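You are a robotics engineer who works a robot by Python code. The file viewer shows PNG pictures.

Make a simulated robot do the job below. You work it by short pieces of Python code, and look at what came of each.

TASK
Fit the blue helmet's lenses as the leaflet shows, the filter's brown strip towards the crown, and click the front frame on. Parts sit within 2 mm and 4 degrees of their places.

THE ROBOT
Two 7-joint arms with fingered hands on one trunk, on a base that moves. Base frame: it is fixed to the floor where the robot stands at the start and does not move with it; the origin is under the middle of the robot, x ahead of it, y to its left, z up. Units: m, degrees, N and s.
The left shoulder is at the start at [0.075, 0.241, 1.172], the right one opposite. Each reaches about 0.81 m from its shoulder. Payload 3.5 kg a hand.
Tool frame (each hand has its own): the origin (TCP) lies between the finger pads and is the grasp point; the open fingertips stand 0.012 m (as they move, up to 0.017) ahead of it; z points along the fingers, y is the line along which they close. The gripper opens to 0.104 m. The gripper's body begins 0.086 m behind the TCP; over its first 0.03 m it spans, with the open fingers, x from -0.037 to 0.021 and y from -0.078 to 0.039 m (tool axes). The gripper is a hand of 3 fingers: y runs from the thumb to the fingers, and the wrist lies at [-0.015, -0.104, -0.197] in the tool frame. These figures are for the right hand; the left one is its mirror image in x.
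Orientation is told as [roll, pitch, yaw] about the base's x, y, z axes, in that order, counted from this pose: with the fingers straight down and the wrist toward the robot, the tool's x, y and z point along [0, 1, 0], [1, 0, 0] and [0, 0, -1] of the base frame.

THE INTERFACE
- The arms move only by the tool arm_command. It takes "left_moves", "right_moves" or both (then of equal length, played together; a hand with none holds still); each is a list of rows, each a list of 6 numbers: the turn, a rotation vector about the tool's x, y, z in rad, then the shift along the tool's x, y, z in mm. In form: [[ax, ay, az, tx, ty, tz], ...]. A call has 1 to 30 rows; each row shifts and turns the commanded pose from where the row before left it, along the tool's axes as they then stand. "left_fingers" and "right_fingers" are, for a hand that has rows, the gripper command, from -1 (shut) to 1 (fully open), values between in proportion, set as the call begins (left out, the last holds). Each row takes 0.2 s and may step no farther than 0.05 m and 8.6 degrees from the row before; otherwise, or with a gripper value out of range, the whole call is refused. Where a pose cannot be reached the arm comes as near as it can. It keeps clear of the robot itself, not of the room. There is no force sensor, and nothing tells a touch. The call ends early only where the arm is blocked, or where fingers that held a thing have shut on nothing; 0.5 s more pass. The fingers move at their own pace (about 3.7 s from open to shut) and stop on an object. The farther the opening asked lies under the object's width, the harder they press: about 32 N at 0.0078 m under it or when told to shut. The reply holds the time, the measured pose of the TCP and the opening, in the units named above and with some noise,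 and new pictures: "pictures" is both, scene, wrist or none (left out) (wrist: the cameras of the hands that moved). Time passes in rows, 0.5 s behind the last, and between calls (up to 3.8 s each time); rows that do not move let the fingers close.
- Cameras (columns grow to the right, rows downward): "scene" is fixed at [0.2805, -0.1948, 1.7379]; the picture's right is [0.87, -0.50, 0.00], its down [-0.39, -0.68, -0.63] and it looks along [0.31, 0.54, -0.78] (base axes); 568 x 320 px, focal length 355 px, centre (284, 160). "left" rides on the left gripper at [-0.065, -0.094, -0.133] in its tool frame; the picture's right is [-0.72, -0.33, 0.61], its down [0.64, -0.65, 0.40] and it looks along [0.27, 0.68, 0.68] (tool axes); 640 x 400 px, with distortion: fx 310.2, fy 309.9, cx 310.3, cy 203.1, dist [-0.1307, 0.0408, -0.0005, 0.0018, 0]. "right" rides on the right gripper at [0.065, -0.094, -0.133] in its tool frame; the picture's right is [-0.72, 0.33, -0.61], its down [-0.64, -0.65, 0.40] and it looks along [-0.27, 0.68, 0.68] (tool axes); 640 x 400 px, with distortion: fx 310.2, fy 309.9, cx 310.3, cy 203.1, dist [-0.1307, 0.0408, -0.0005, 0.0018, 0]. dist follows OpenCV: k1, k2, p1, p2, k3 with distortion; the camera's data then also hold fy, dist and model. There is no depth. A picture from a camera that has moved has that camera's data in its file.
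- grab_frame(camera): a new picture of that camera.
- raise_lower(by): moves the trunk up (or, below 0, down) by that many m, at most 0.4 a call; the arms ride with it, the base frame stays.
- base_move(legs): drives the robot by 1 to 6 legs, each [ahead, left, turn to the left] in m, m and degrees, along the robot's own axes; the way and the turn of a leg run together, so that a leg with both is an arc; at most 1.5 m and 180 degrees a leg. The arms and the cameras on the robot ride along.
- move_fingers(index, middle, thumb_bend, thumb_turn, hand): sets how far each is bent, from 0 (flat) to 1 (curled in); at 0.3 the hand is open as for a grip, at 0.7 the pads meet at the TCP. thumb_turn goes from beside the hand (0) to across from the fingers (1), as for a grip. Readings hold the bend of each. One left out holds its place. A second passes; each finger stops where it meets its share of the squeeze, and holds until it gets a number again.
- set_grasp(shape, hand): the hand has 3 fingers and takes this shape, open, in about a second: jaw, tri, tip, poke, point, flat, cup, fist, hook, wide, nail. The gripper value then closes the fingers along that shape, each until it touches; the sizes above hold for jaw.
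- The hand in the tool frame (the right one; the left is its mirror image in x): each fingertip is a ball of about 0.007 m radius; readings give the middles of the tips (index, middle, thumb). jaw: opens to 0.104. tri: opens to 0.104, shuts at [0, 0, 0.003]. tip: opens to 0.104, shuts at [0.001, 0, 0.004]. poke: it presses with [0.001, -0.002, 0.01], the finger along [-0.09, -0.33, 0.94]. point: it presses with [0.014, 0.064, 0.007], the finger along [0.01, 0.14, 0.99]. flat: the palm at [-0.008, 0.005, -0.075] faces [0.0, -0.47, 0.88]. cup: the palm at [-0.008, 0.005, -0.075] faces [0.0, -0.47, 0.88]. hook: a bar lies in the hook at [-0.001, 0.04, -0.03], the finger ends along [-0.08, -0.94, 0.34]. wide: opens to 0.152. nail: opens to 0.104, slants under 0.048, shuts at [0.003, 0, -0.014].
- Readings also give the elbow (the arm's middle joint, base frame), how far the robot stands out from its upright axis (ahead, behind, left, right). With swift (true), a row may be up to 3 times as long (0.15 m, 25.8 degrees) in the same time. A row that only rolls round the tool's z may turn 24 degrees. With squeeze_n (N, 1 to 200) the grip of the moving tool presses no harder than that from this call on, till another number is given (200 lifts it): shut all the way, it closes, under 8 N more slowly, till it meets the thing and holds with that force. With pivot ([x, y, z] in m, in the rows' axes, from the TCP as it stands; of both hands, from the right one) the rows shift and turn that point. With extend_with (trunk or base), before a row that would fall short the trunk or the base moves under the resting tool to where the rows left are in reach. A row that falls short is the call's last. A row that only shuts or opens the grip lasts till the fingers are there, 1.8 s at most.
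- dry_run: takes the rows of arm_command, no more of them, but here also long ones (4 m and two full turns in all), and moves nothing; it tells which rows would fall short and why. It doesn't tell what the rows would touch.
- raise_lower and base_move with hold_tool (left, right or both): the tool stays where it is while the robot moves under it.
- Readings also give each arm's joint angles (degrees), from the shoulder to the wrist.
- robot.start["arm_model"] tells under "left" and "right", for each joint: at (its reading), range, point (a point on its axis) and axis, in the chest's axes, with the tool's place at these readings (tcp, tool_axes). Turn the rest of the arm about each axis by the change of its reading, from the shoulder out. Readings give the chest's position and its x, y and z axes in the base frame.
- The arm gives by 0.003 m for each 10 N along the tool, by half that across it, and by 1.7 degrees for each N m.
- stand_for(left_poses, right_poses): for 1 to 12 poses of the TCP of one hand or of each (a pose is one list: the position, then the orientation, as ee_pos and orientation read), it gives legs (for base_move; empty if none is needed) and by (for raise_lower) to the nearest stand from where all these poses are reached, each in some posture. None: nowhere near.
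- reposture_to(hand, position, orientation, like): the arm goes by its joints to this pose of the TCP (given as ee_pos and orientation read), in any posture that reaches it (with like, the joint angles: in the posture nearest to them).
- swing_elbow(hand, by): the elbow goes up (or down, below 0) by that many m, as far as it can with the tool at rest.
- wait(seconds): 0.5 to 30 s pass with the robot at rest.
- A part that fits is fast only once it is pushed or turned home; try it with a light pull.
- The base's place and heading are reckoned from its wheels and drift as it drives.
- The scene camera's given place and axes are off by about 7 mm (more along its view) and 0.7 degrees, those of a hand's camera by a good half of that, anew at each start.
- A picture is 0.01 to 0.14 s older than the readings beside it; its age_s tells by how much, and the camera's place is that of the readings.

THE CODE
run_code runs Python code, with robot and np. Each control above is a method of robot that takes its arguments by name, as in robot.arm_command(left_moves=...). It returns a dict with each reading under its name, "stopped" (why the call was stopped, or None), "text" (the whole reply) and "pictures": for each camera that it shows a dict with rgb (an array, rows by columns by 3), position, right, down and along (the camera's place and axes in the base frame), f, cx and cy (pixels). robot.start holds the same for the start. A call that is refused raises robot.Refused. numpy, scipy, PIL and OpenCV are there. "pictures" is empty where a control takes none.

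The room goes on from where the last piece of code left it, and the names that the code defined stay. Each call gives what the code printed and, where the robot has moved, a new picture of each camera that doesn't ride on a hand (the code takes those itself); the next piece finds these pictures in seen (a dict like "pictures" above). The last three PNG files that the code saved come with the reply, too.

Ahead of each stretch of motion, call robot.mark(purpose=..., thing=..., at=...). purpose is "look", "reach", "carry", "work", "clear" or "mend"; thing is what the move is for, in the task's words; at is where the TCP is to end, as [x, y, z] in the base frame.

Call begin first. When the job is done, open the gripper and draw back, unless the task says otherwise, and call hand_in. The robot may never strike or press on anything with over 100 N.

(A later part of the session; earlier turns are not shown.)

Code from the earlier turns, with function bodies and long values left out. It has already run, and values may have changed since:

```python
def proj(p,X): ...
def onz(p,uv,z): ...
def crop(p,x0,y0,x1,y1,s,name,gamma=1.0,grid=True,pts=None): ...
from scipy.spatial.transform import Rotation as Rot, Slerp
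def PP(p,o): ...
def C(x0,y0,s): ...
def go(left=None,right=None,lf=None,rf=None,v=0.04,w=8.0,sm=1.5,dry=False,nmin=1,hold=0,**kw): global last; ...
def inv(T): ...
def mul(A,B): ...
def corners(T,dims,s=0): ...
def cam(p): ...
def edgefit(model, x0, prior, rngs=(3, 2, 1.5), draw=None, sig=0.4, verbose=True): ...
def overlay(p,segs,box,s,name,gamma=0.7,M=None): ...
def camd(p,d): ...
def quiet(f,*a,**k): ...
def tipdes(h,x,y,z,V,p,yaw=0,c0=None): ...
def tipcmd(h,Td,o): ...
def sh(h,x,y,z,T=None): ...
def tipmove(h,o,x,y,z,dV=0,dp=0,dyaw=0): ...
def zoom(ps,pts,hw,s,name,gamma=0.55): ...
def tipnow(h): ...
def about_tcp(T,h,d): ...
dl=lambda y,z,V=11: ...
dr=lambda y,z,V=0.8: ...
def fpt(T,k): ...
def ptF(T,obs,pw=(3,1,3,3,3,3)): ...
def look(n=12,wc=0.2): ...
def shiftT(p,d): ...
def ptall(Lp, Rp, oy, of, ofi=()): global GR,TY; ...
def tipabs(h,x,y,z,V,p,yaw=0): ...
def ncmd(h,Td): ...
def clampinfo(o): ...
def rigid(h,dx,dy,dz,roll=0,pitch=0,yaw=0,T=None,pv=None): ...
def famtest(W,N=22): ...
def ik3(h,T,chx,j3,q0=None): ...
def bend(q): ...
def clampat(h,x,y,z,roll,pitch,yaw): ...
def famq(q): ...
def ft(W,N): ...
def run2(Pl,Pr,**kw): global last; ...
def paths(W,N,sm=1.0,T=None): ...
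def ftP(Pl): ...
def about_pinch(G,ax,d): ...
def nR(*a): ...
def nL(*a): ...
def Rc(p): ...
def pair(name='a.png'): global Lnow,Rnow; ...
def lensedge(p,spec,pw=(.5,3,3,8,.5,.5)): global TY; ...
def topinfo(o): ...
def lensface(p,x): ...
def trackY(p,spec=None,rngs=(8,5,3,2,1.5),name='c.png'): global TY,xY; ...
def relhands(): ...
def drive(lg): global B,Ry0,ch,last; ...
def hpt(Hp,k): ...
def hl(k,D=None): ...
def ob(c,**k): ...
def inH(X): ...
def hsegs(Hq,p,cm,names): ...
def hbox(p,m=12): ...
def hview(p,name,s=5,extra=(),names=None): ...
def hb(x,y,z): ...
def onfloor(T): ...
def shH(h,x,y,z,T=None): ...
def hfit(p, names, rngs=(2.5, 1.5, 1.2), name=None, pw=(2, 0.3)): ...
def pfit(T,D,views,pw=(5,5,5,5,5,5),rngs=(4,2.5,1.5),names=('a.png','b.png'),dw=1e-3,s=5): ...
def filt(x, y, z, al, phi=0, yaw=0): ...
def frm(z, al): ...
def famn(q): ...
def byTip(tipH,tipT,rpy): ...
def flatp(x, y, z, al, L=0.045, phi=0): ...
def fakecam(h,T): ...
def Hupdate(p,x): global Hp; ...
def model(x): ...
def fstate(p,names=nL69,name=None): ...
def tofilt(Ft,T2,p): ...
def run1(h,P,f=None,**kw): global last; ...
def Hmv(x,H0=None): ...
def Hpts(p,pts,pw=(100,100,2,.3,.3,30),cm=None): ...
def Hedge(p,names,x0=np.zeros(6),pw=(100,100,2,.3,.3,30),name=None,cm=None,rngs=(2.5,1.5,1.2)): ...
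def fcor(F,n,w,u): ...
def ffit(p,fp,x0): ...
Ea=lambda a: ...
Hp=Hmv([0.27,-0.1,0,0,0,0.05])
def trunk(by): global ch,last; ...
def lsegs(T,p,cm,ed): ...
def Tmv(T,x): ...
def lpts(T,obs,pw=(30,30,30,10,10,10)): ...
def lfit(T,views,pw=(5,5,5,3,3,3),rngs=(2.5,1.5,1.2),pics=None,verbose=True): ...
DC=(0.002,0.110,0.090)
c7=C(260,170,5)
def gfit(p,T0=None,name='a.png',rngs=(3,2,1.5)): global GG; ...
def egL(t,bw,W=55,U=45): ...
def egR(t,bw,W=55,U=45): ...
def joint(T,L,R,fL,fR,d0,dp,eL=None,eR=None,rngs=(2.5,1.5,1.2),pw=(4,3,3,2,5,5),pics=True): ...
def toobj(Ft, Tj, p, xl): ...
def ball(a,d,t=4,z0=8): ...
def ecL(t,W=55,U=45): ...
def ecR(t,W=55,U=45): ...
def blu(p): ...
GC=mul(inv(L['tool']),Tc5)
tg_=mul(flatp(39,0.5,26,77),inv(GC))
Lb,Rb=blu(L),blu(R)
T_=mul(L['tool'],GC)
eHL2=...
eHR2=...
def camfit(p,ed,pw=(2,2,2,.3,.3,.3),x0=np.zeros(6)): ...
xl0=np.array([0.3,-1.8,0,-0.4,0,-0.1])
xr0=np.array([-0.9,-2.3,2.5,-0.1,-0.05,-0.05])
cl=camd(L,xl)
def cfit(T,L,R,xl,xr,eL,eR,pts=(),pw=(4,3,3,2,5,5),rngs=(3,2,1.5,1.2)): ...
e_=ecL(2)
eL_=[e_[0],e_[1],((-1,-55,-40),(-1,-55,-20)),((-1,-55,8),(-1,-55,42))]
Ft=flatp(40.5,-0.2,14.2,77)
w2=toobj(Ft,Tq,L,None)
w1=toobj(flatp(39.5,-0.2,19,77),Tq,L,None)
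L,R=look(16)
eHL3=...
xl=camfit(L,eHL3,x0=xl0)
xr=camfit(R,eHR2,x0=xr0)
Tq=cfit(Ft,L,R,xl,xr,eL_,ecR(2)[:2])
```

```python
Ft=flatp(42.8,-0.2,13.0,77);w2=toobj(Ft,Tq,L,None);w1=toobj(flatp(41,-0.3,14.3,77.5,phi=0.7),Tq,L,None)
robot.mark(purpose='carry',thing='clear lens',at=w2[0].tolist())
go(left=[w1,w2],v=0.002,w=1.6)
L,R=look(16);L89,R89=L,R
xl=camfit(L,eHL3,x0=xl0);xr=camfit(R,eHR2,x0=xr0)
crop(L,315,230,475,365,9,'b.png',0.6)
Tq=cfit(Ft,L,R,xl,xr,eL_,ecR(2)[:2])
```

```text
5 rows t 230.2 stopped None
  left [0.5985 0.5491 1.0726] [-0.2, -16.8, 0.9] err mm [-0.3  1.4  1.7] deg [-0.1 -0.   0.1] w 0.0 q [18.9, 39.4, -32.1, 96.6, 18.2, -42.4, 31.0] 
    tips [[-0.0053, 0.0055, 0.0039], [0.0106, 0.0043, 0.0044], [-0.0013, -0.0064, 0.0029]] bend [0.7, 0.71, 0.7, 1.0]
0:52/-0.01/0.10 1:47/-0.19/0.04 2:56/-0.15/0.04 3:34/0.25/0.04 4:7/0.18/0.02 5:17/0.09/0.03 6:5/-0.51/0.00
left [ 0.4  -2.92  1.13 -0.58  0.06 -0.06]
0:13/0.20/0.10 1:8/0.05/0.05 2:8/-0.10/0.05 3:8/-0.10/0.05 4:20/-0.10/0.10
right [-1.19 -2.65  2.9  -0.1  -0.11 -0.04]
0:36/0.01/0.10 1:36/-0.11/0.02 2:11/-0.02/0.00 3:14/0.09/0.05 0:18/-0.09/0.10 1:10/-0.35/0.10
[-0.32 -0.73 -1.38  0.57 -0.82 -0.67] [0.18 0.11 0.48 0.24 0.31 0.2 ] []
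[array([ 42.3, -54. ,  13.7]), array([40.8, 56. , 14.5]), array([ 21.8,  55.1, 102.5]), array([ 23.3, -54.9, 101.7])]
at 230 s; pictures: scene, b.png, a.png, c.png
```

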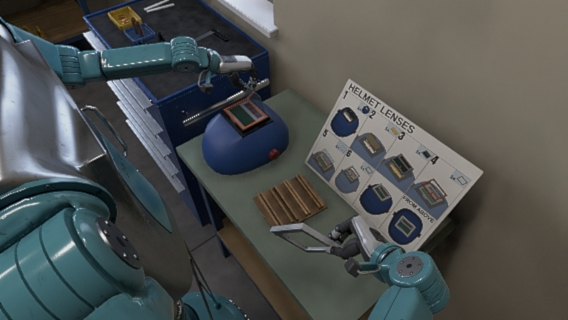

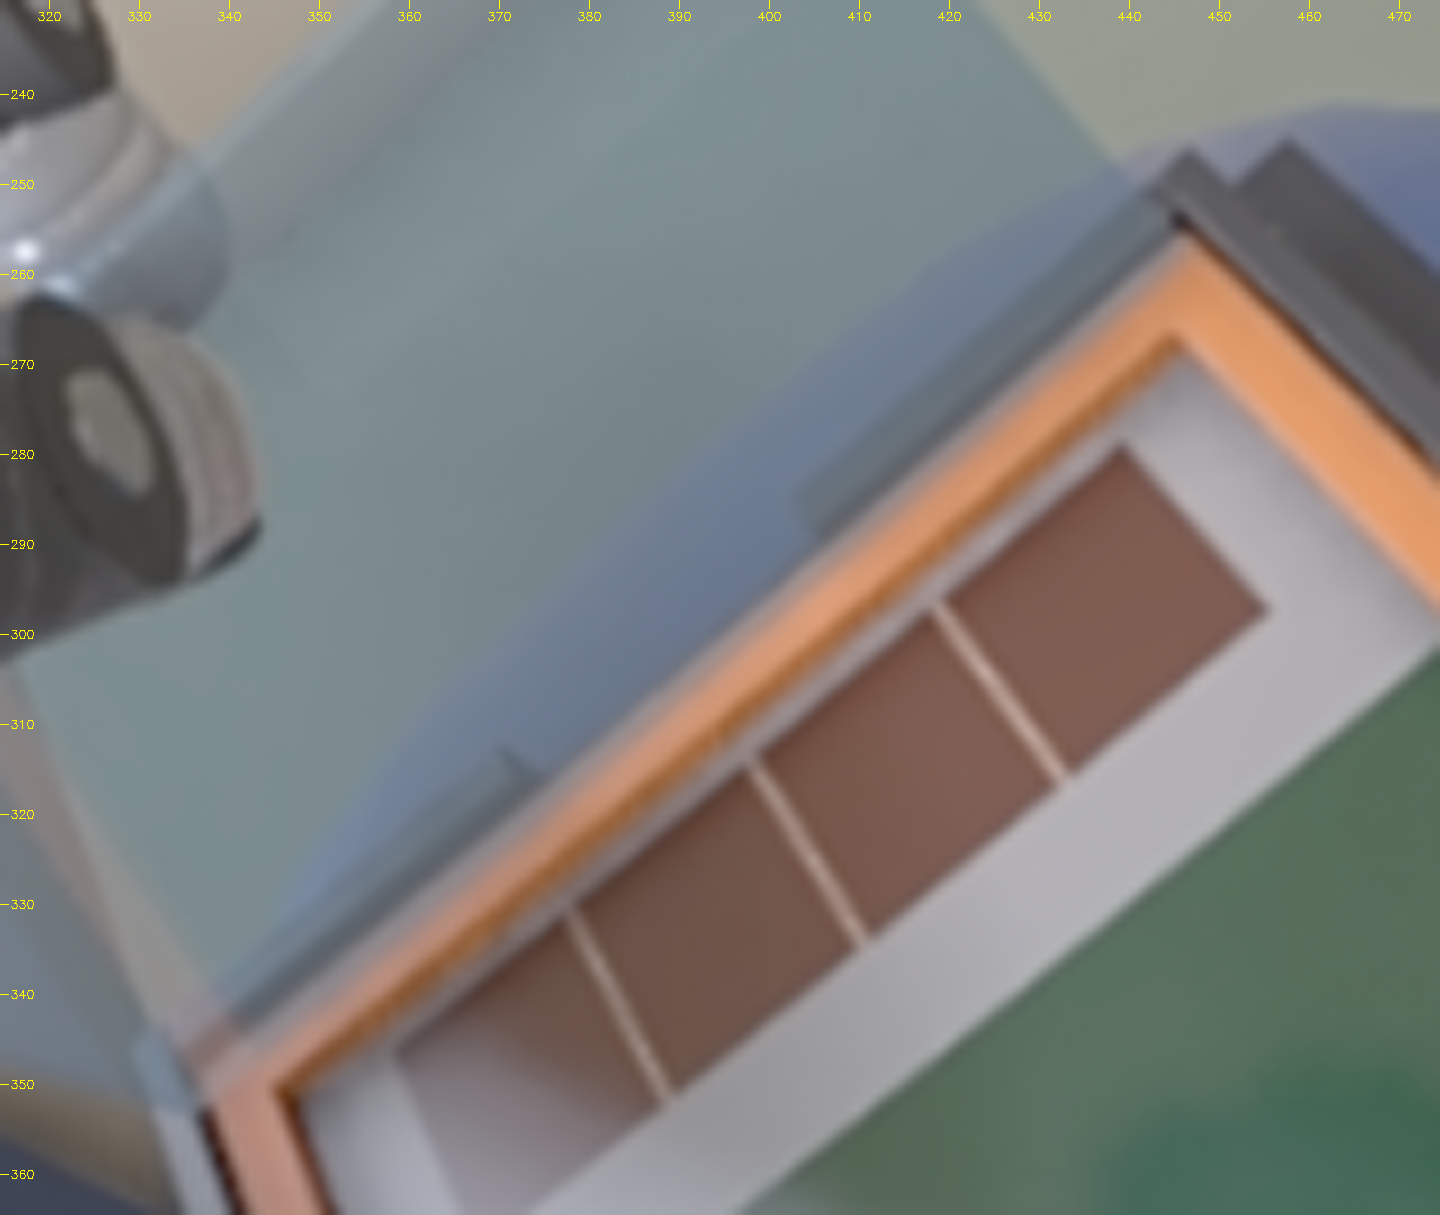

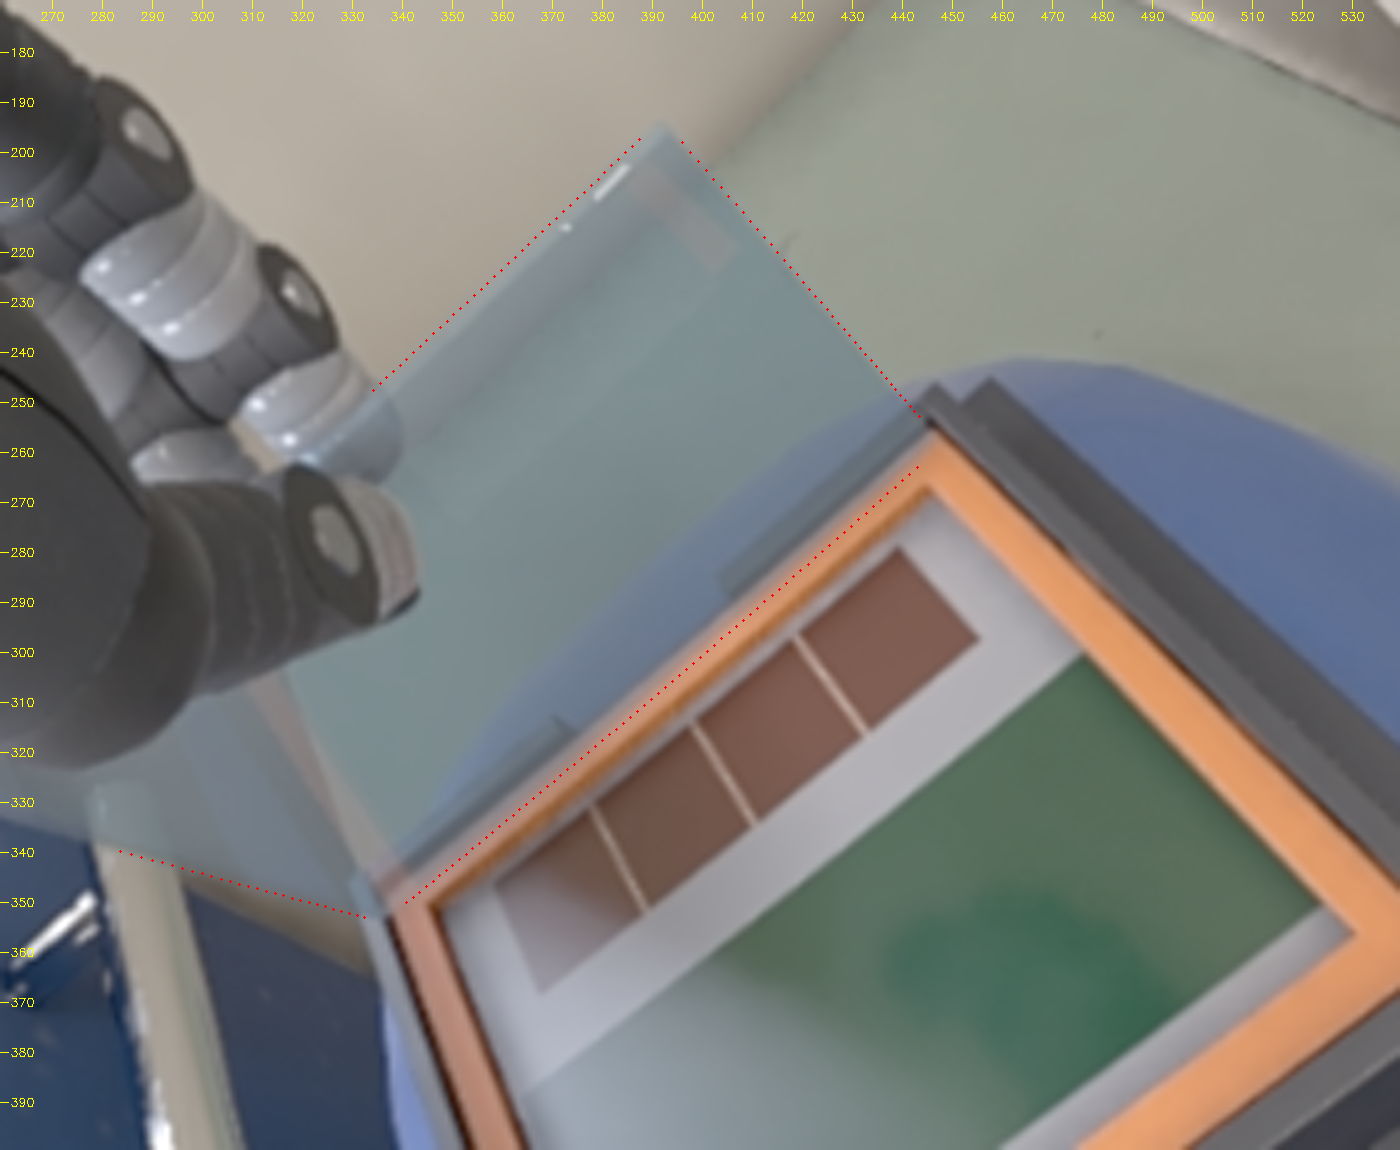

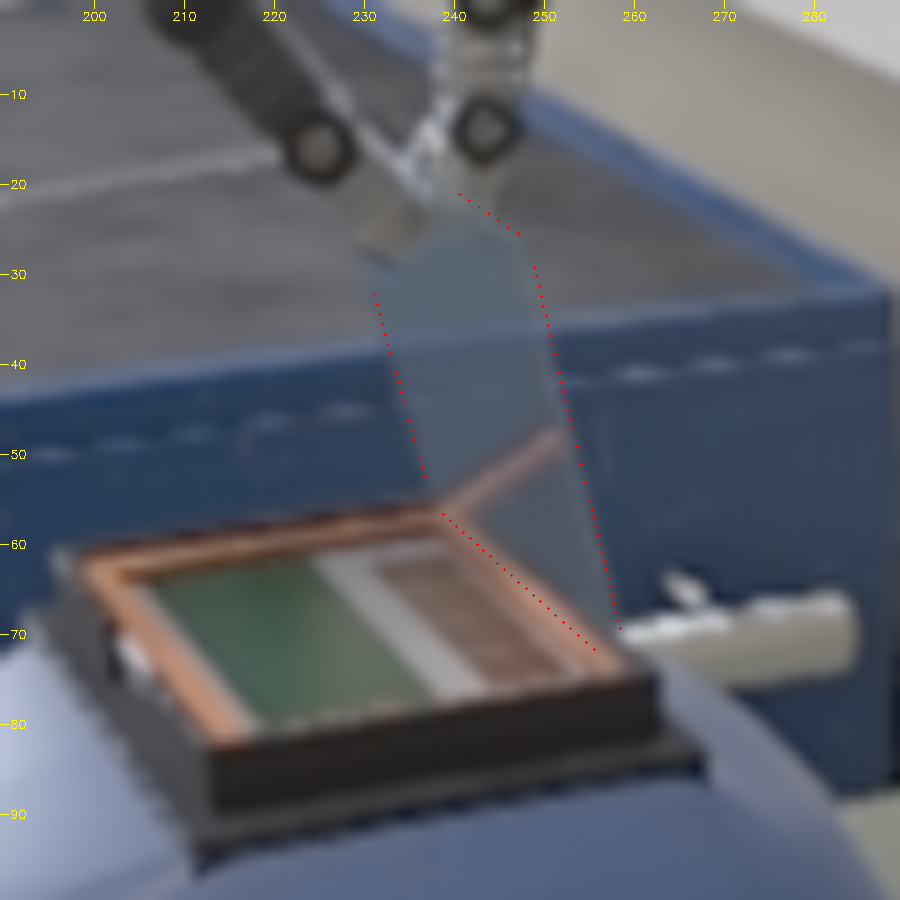

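```python
c9_=C(315,230,9)
eLb=eL_+[((-1,-45,45),(-1,48,45))]
Tq1=cfit(Tq,L,R,xl,xr,eL_,ecR(2)[:2],[('L',(-1,55,45),c9_(1188,236))])
Tq2=cfit(Tq1,L,R,xl,xr,eLb,[],rngs=(1.5,1.2))
Tq1=cfit(Tq1,L,R,xl,xr,eLb,ecR(2)[:3],rngs=(1.5,1.2))
crop(L,420,235,470,280,20,'b.png',0.6);crop(L,315,325,365,370,20,'c.png',0.6)
```

```text
0:36/-0.10/0.10 1:35/-0.20/0.10 2:10/0.32/0.05 3:13/-0.20/0.10 0:19/-0.49/0.10 1:10/-0.45/0.05
[ 0.39  0.1  -0.16  0.25  0.8  -0.47] [0.22 0.12 0.58 0.21 0.25 0.26] [0.3 1.3]
[array([ 43.7, -53.9,  14. ]), array([41.3, 56.1, 15. ]), array([ 21.1,  54.8, 102.7]), array([ 23.5, -55.2, 101.7])]
0:36/-0.00/0.10 1:35/0.01/0.12 2:11/0.01/0.00 3:14/-0.07/0.10 4:62/0.01/0.21
[ 0.63  0.02  1.39  0.12 -0.23 -0.67] [0.26 0.12 0.51 0.19 0.13 0.3 ] []
[array([ 45.1, -53.8,  12.8]), array([41.4, 56.1, 13.8]), array([ 21.5,  54.7, 101.5]), array([ 25.3, -55.3, 100.5])]
0:36/-0.09/0.10 1:35/-0.06/0.03 2:11/0.04/0.09 3:13/0.01/0.09 4:39/0.22/0.52 0:18/-0.14/0.09 1:10/-0.39/0.11 2:2/0.70/0.10
[-0.31 -0.11 -0.03 -0.15 -0.57  0.41] [0.18 0.11 0.33 0.17 0.15 0.2 ] []
[array([ 42.6, -53.9,  13.9]), array([40.9, 56. , 14.8]), array([ 21.6,  55. , 102.7]), array([ 23.2, -55. , 101.8])]
at 230 s; pictures: a.png, b.png, c.png
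```

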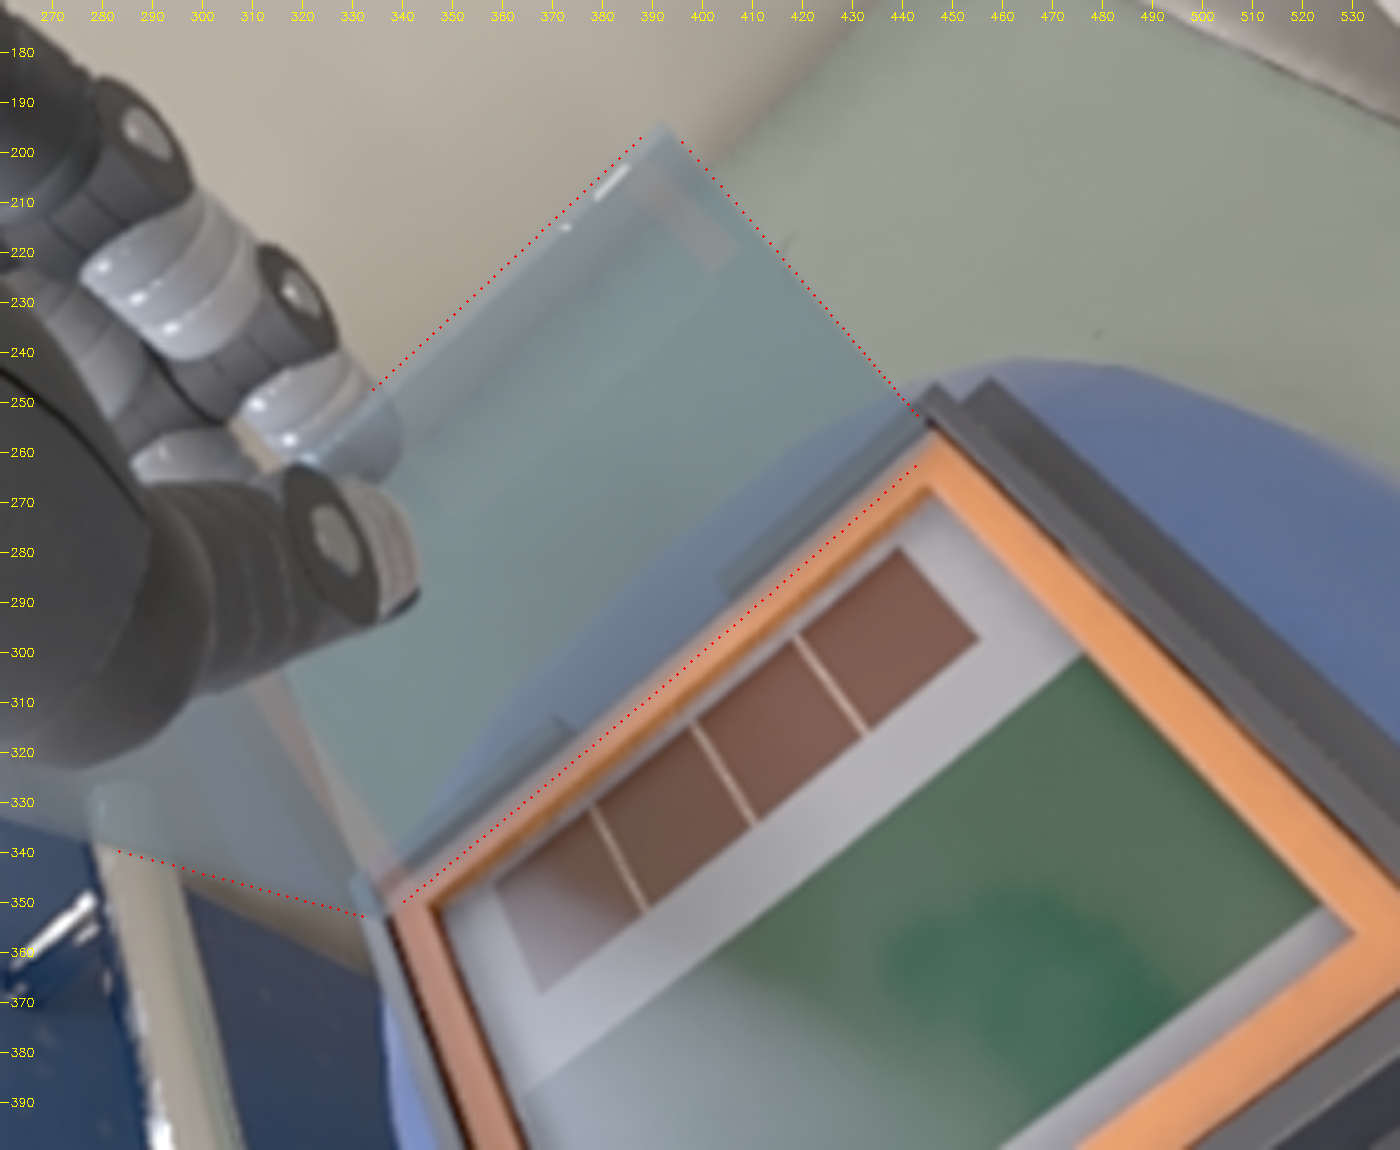

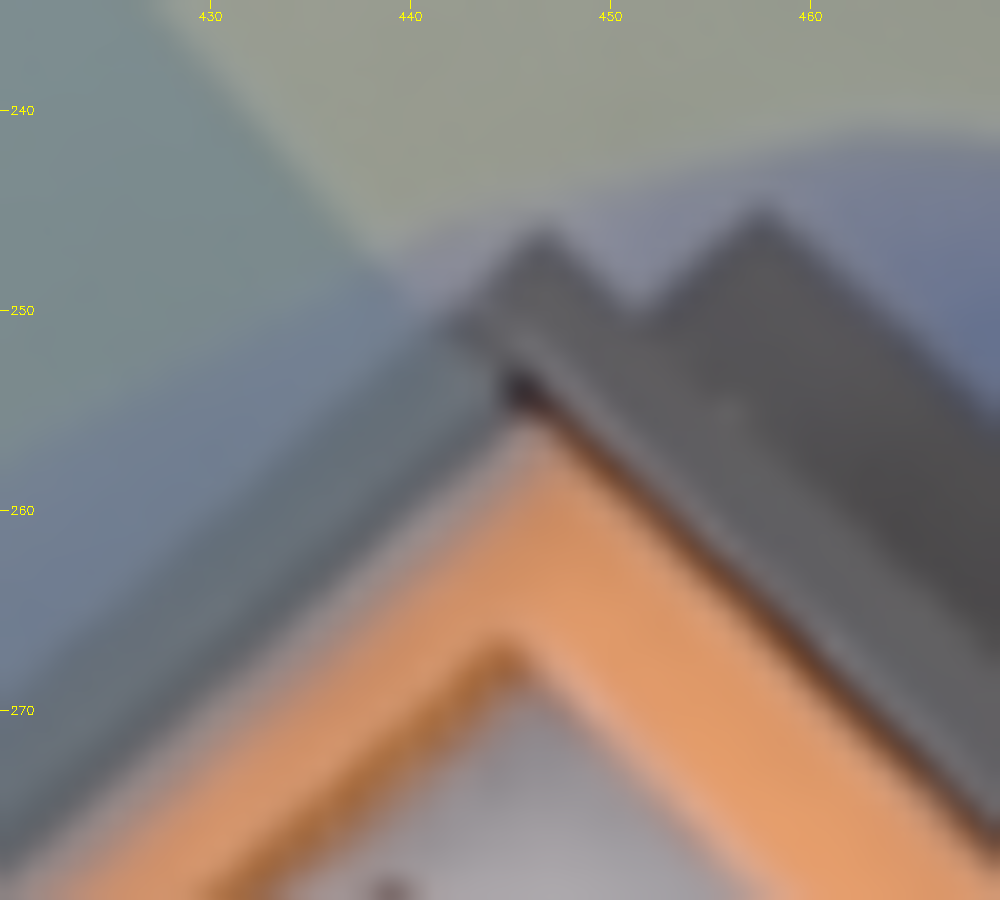

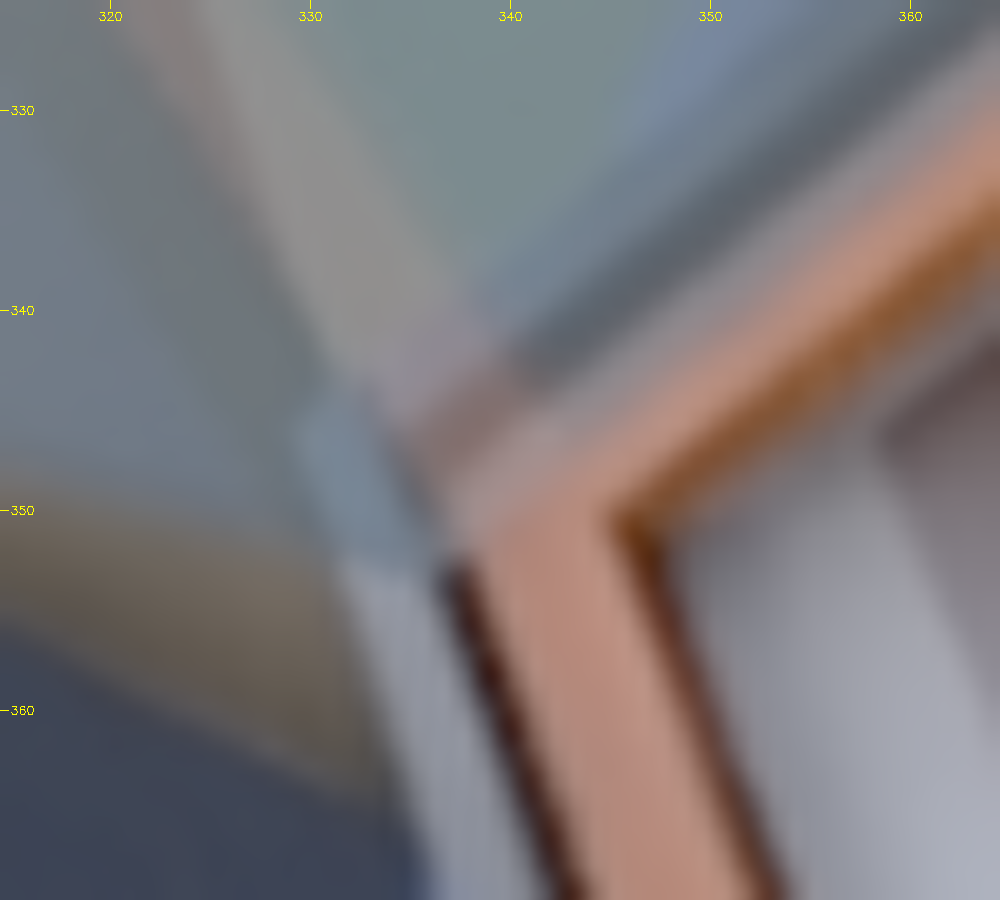

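```python
Tm_=((Tq1[0]+Tq2[0])/2,Rot.from_matrix([Tq1[1],Tq2[1]]).mean().as_matrix());print([inH(c) for c in corners(Tm_,DC)])
Ft=flatp(43.7,-0.5,12.2,77);w2=toobj(Ft,Tm_,L,None);w1=toobj(flatp(42.8,-0.6,14,77,phi=0.5),Tm_,L,None)
robot.mark(purpose='carry',thing='clear lens',at=w2[0].tolist())
go(left=[w1,w2],v=0.0012,w=1.2)
L,R=look(16);L90,R90=L,R
xl=camfit(L,eHL3,x0=xl0);xr=camfit(R,eHR2,x0=xr0)
Tq=cfit(Ft,L,R,xl,xr,eL_,ecR(2)[:2])
crop(L,420,235,470,280,20,'b.png',0.6);crop(L,315,325,365,370,20,'c.png',0.6)
```

```text
[array([ 43.9, -53.9,  13.3]), array([41.2, 56.1, 14.3]), array([ 21.6,  54.8, 102.1]), array([ 24.3, -55.1, 101.2])]
5 rows t 231.6 stopped None
  left [0.5998 0.5481 1.0715] [-0.2, -17.3, -0.7] err mm [0.3 0.7 2.4] deg [ 0.4 -0.  -0.1] w 0.0 q [19.3, 40.1, -32.9, 95.8, 20.1, -40.3, 29.5] 
    tips [[-0.0053, 0.0055, 0.0039], [0.0117, 0.0039, 0.0041], [-0.0002, -0.0073, 0.0031]] bend [0.7, 0.71, 0.7, 1.0]
0:52/-0.03/0.12 1:48/-0.20/0.10 2:57/-0.10/0.09 3:34/0.21/0.00 4:7/0.17/0.00 5:17/0.11/0.00 6:12/-0.42/0.02
left [ 0.83 -2.65  0.95 -0.64  0.06 -0.03]
0:13/0.11/0.20 1:8/0.10/0.00 2:8/-0.05/0.05 3:8/-0.10/0.05 4:20/-0.09/0.10
right [-1.29 -2.27  2.58 -0.09 -0.1  -0.03]
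0:36/-0.01/0.11 1:35/-0.10/0.10 2:9/-0.02/0.10 3:14/0.10/0.01 0:19/-0.06/0.11 1:10/-0.35/0.20
[-0.22 -0.78 -1.06  1.37  0.01  0.93] [0.18 0.11 0.48 0.23 0.31 0.21] []
[array([ 42.7, -53.6,  11.7]), array([43.8, 56.3, 14.7]), array([ 23.6,  54.2, 102.4]), array([ 22.4, -55.8,  99.4])]
at 232 s; pictures: scene, a.png, b.png, c.png
```

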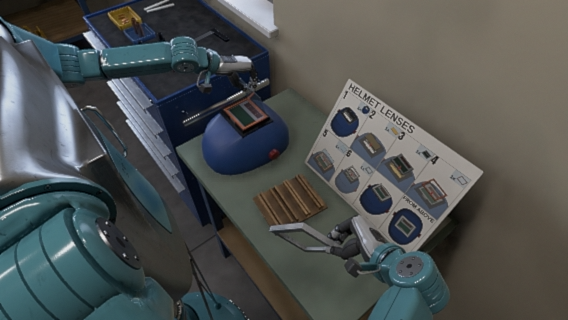

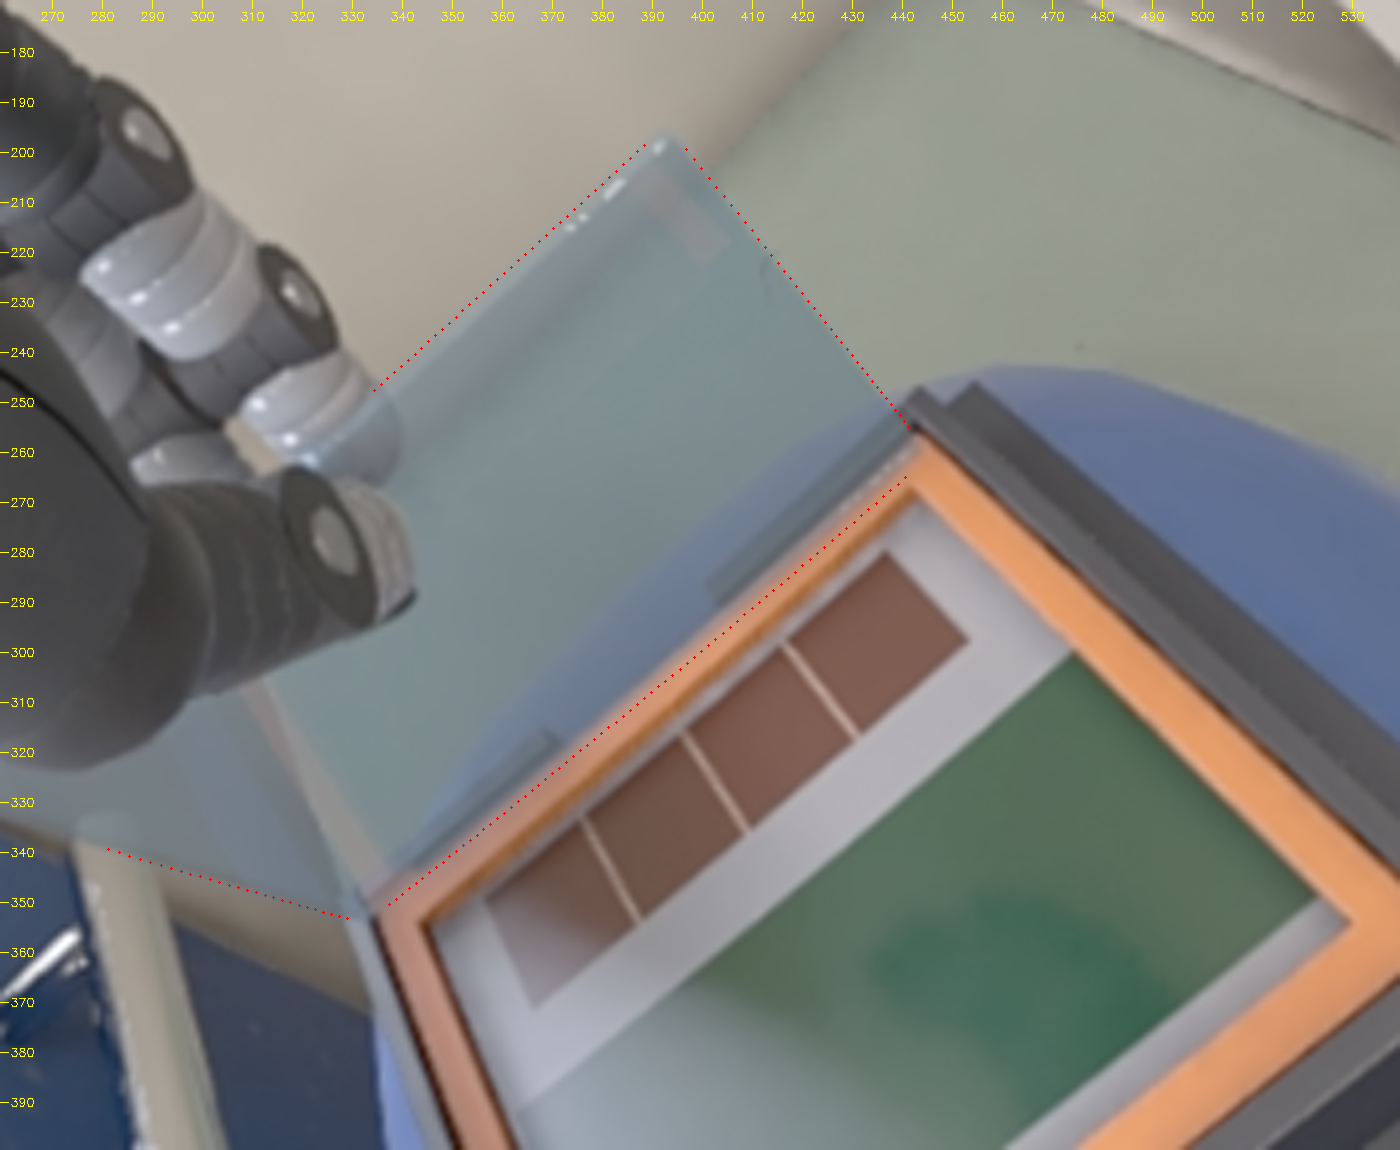

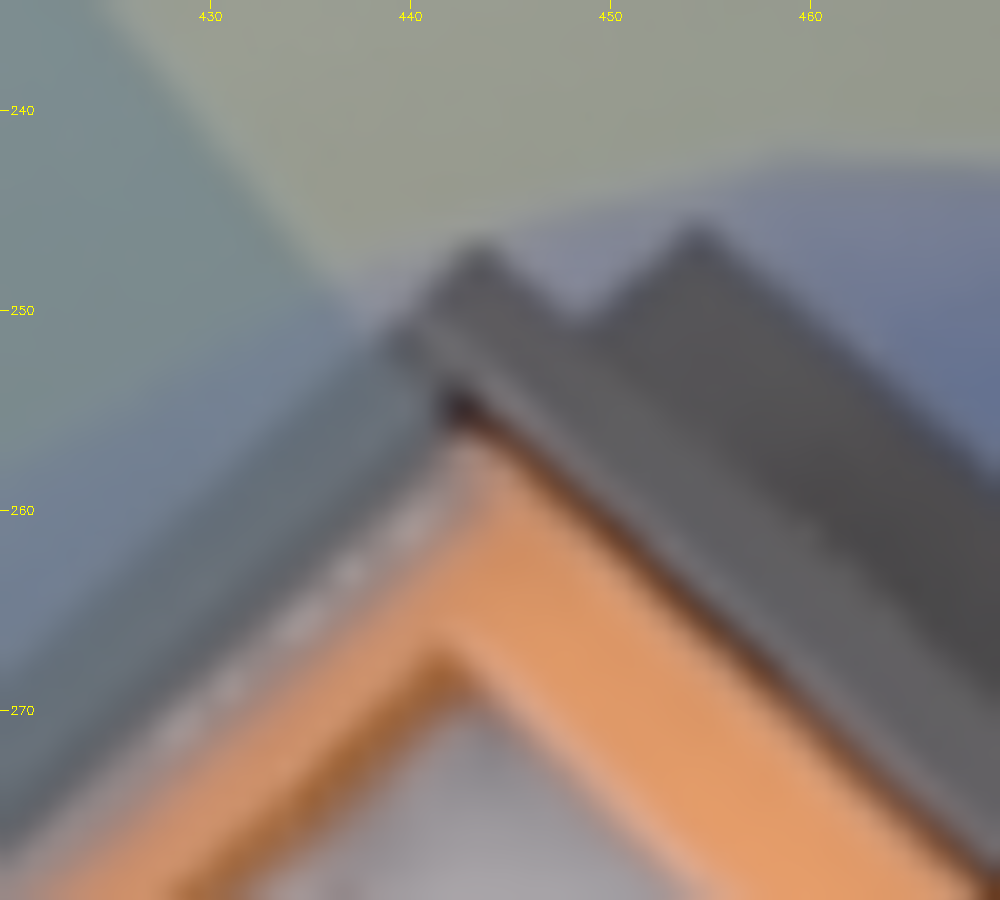

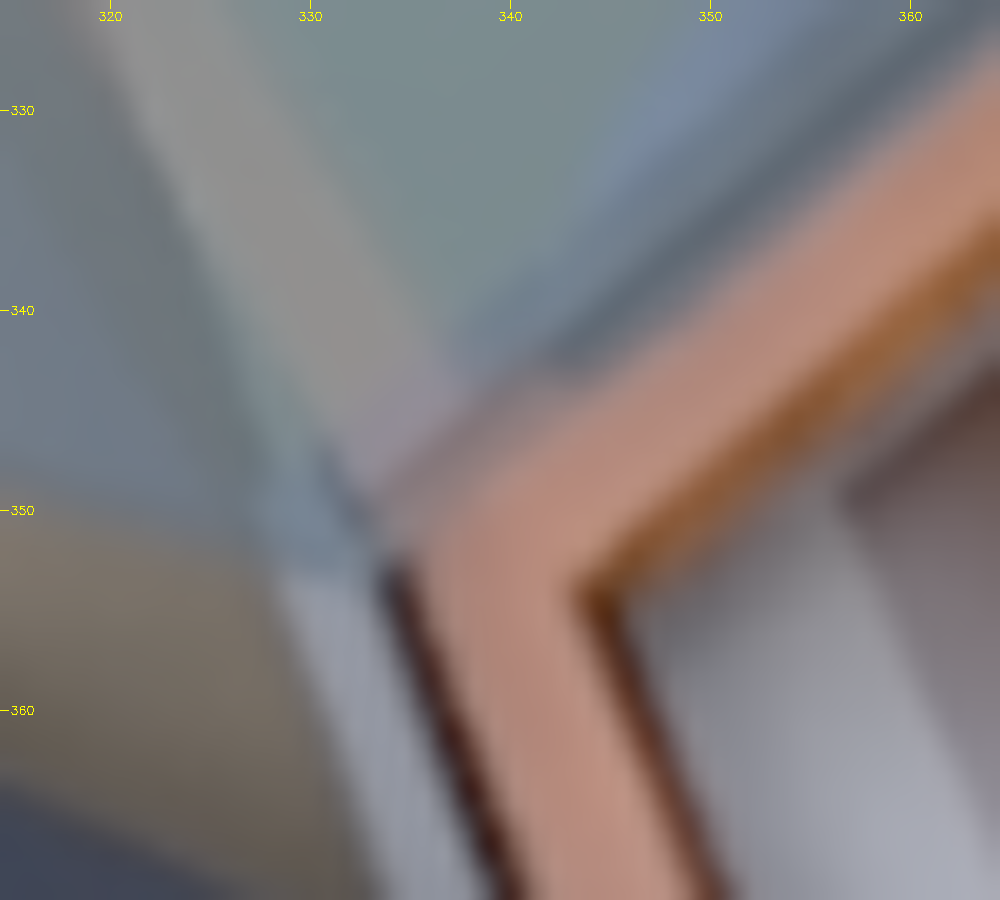

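```python
P=[shH('left',0,0,1.2),shH('left',-0.3,-0.6,2.2),shH('left',-0.5,-1.3,2.2)]
robot.mark(purpose='carry',thing='clear lens',at=P[-1][0].tolist())
run1('left',P)
def cstate(T):
    global L,R,xl,xr
    L,R=look(16)
    xl=quiet(camfit,L,eHL3,x0=xl0);xr=quiet(camfit,R,eHR2,x0=xr0)
    Q=cfit(T,L,R,xl,xr,eL_,ecR(2)[:2])
    crop(L,420,235,470,280,20,'b.png',0.6);crop(L,315,325,365,370,20,'c.png',0.6);return Q
Tq=cstate(Tq)
```

```text
t 232.3 stopped None
  left [0.5981 0.5467 1.0714] [-0.2, -17.3, -0.7] err mm [-1.   0.7  0.1] deg [ 0.4 -0.  -0.1] w 0.0 q [19.2, 40.1, -32.8, 96.2, 20.0, -40.7, 29.6] 
    tips [[-0.0053, 0.0055, 0.0039], [0.0117, 0.0039, 0.0041], [-0.0002, -0.0073, 0.0031]] bend [0.7, 0.71, 0.7, 1.0]
0:36/0.00/0.10 1:36/-0.09/0.10 2:10/0.00/0.10 3:12/0.11/0.10 0:18/-0.10/0.10 1:10/-0.30/0.20
[-0.85  1.14 -0.63 -1.46 -0.48 -0.1 ] [0.19 0.12 0.49 0.25 0.32 0.21] []
[array([ 41.1, -55.9,  13.4]), array([42.7, 54.1, 13.6]), array([ 23.2,  54.2, 101.5]), array([ 21.6, -55.8, 101.3])]
at 232 s; pictures: scene, a.png, b.png, c.png
```

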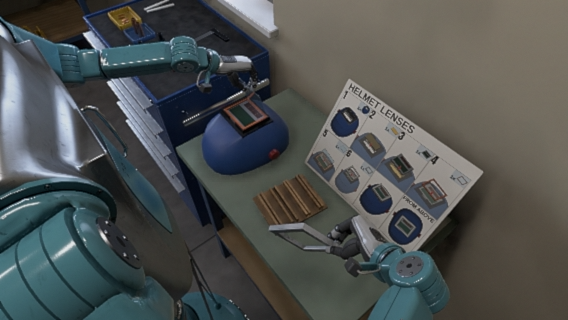

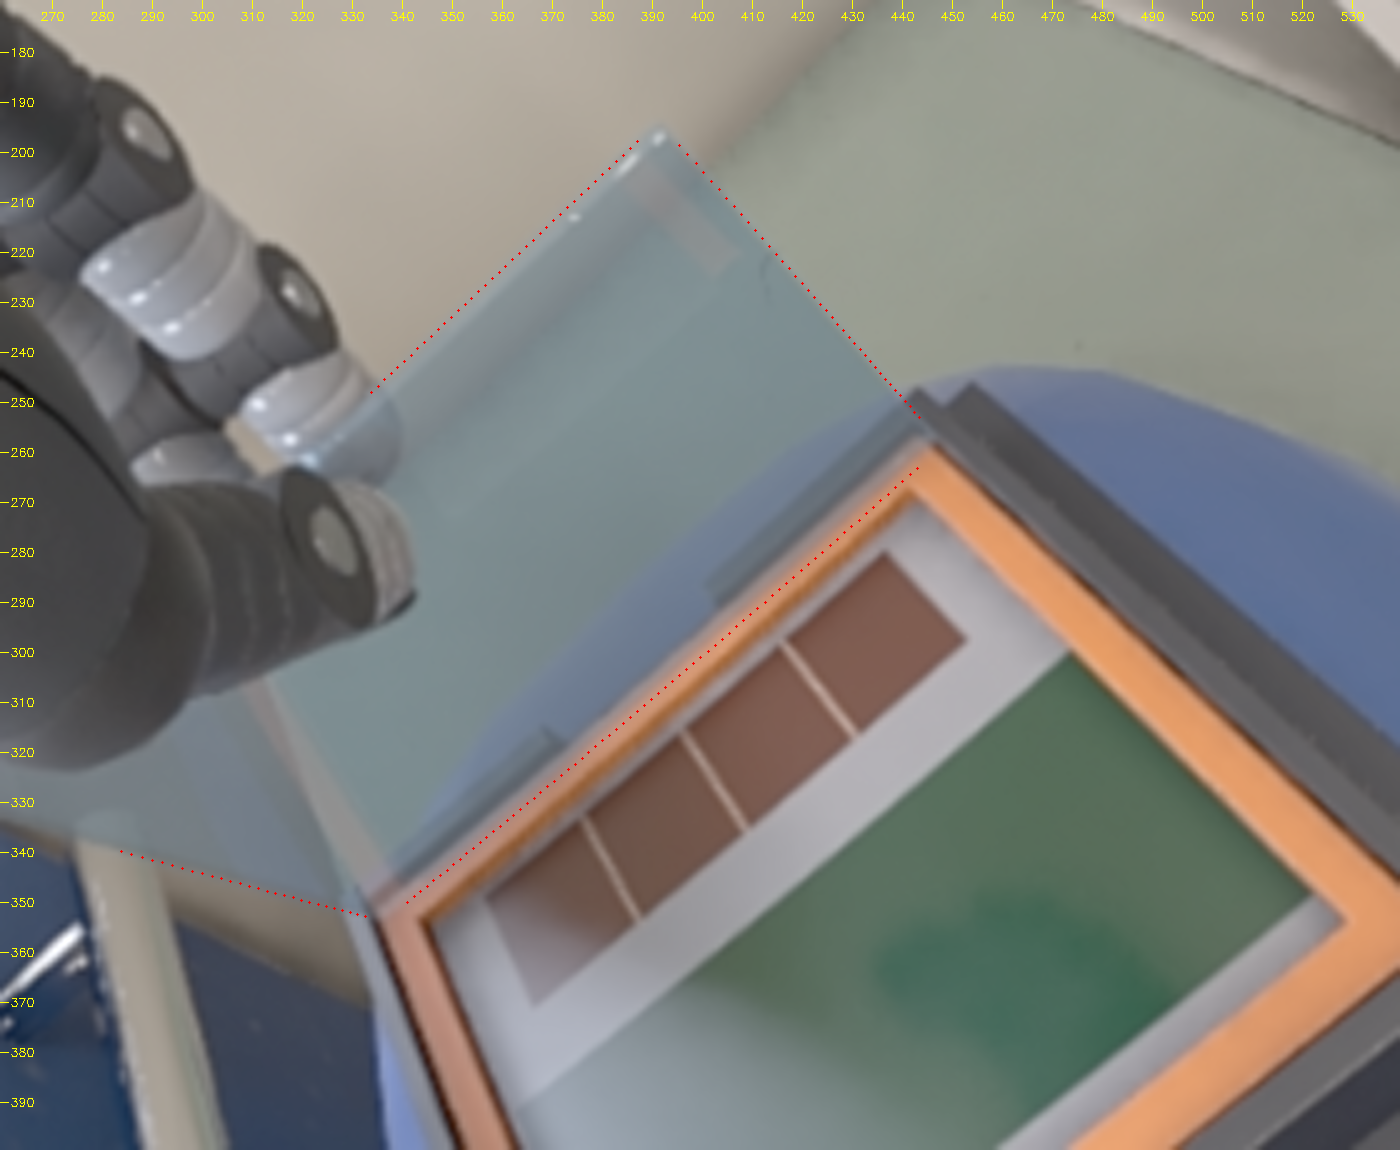

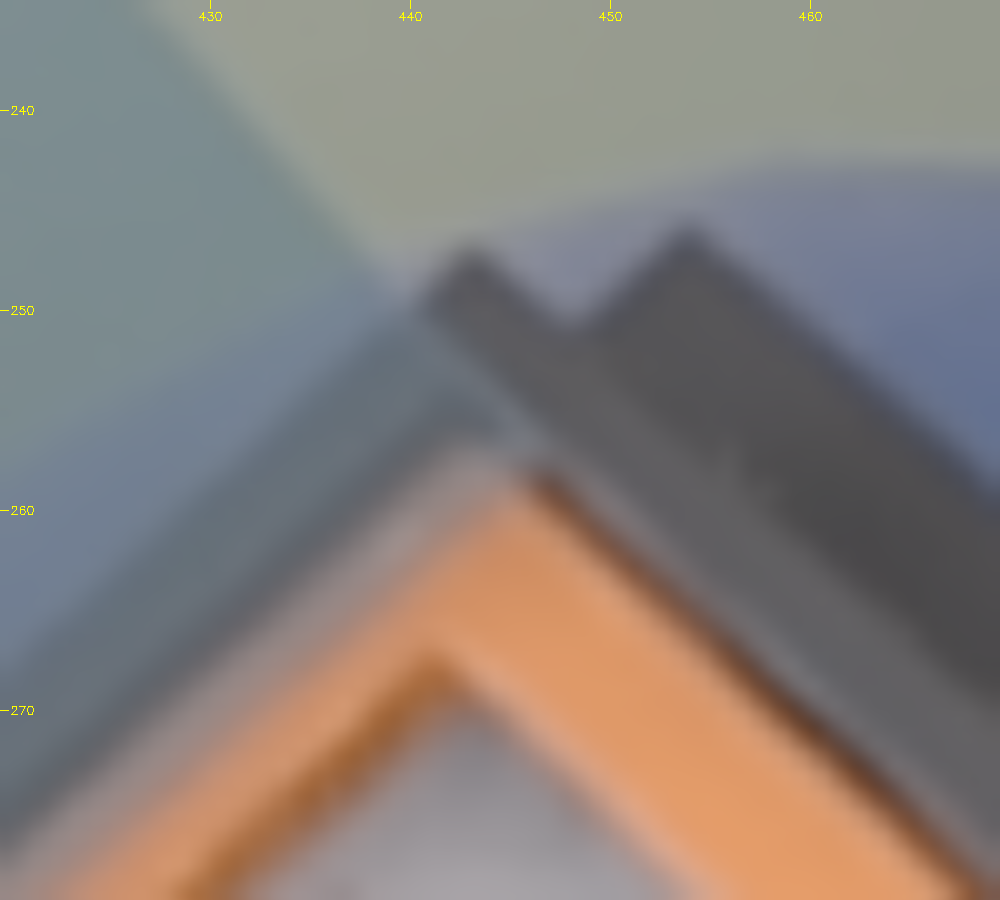

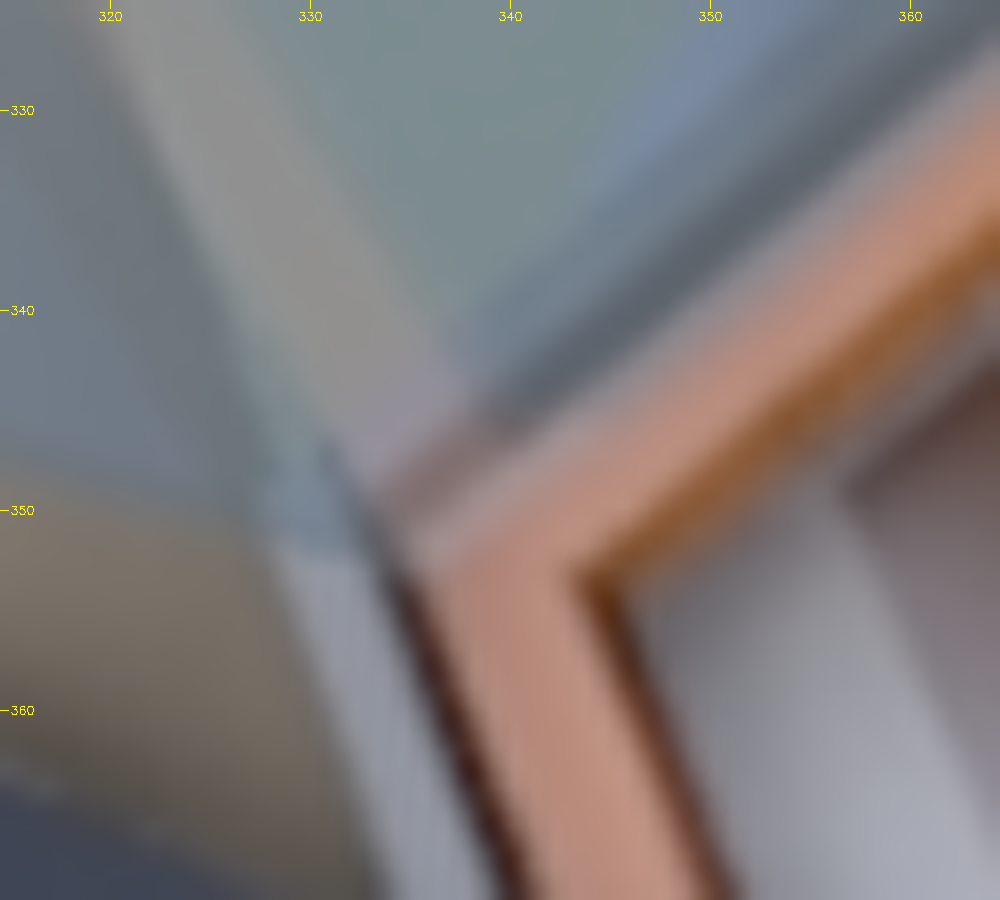

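```python
P=[shH('left',0.6,0.8,0),shH('left',1.0,0.9,-1.0),shH('left',1.2,0.9,-2.3)]
robot.mark(purpose='carry',thing='clear lens',at=P[-1][0].tolist())
run1('left',P)
Tq=cstate(Tq)
```

```text
t 233.3 stopped None
  left [0.6    0.5485 1.0694] [-0.2, -17.3, -0.7] err mm [-0.2  1.4  0.4] deg [ 0.4 -0.  -0.1] w 0.0 q [19.4, 39.9, -32.9, 95.5, 20.1, -40.1, 29.4] 
    tips [[-0.0053, 0.0055, 0.0039], [0.0117, 0.0039, 0.0041], [-0.0002, -0.0073, 0.0031]] bend [0.7, 0.71, 0.7, 1.0]
0:37/0.00/0.10 1:35/-0.08/0.10 2:5/-0.29/0.50 3:13/0.29/0.39 0:19/-0.01/0.19 1:10/-0.20/0.15
[ 0.13 -0.19 -0.24 -0.19  1.72 -0.19] [0.21 0.11 0.53 0.24 0.32 0.22] []
[array([ 42.6, -55.9,  14.2]), array([43.9, 54.1, 13.9]), array([ 21.8,  54.6, 101.2]), array([ 20.5, -55.4, 101.4])]
at 233 s; pictures: scene, a.png, b.png, c.png
```

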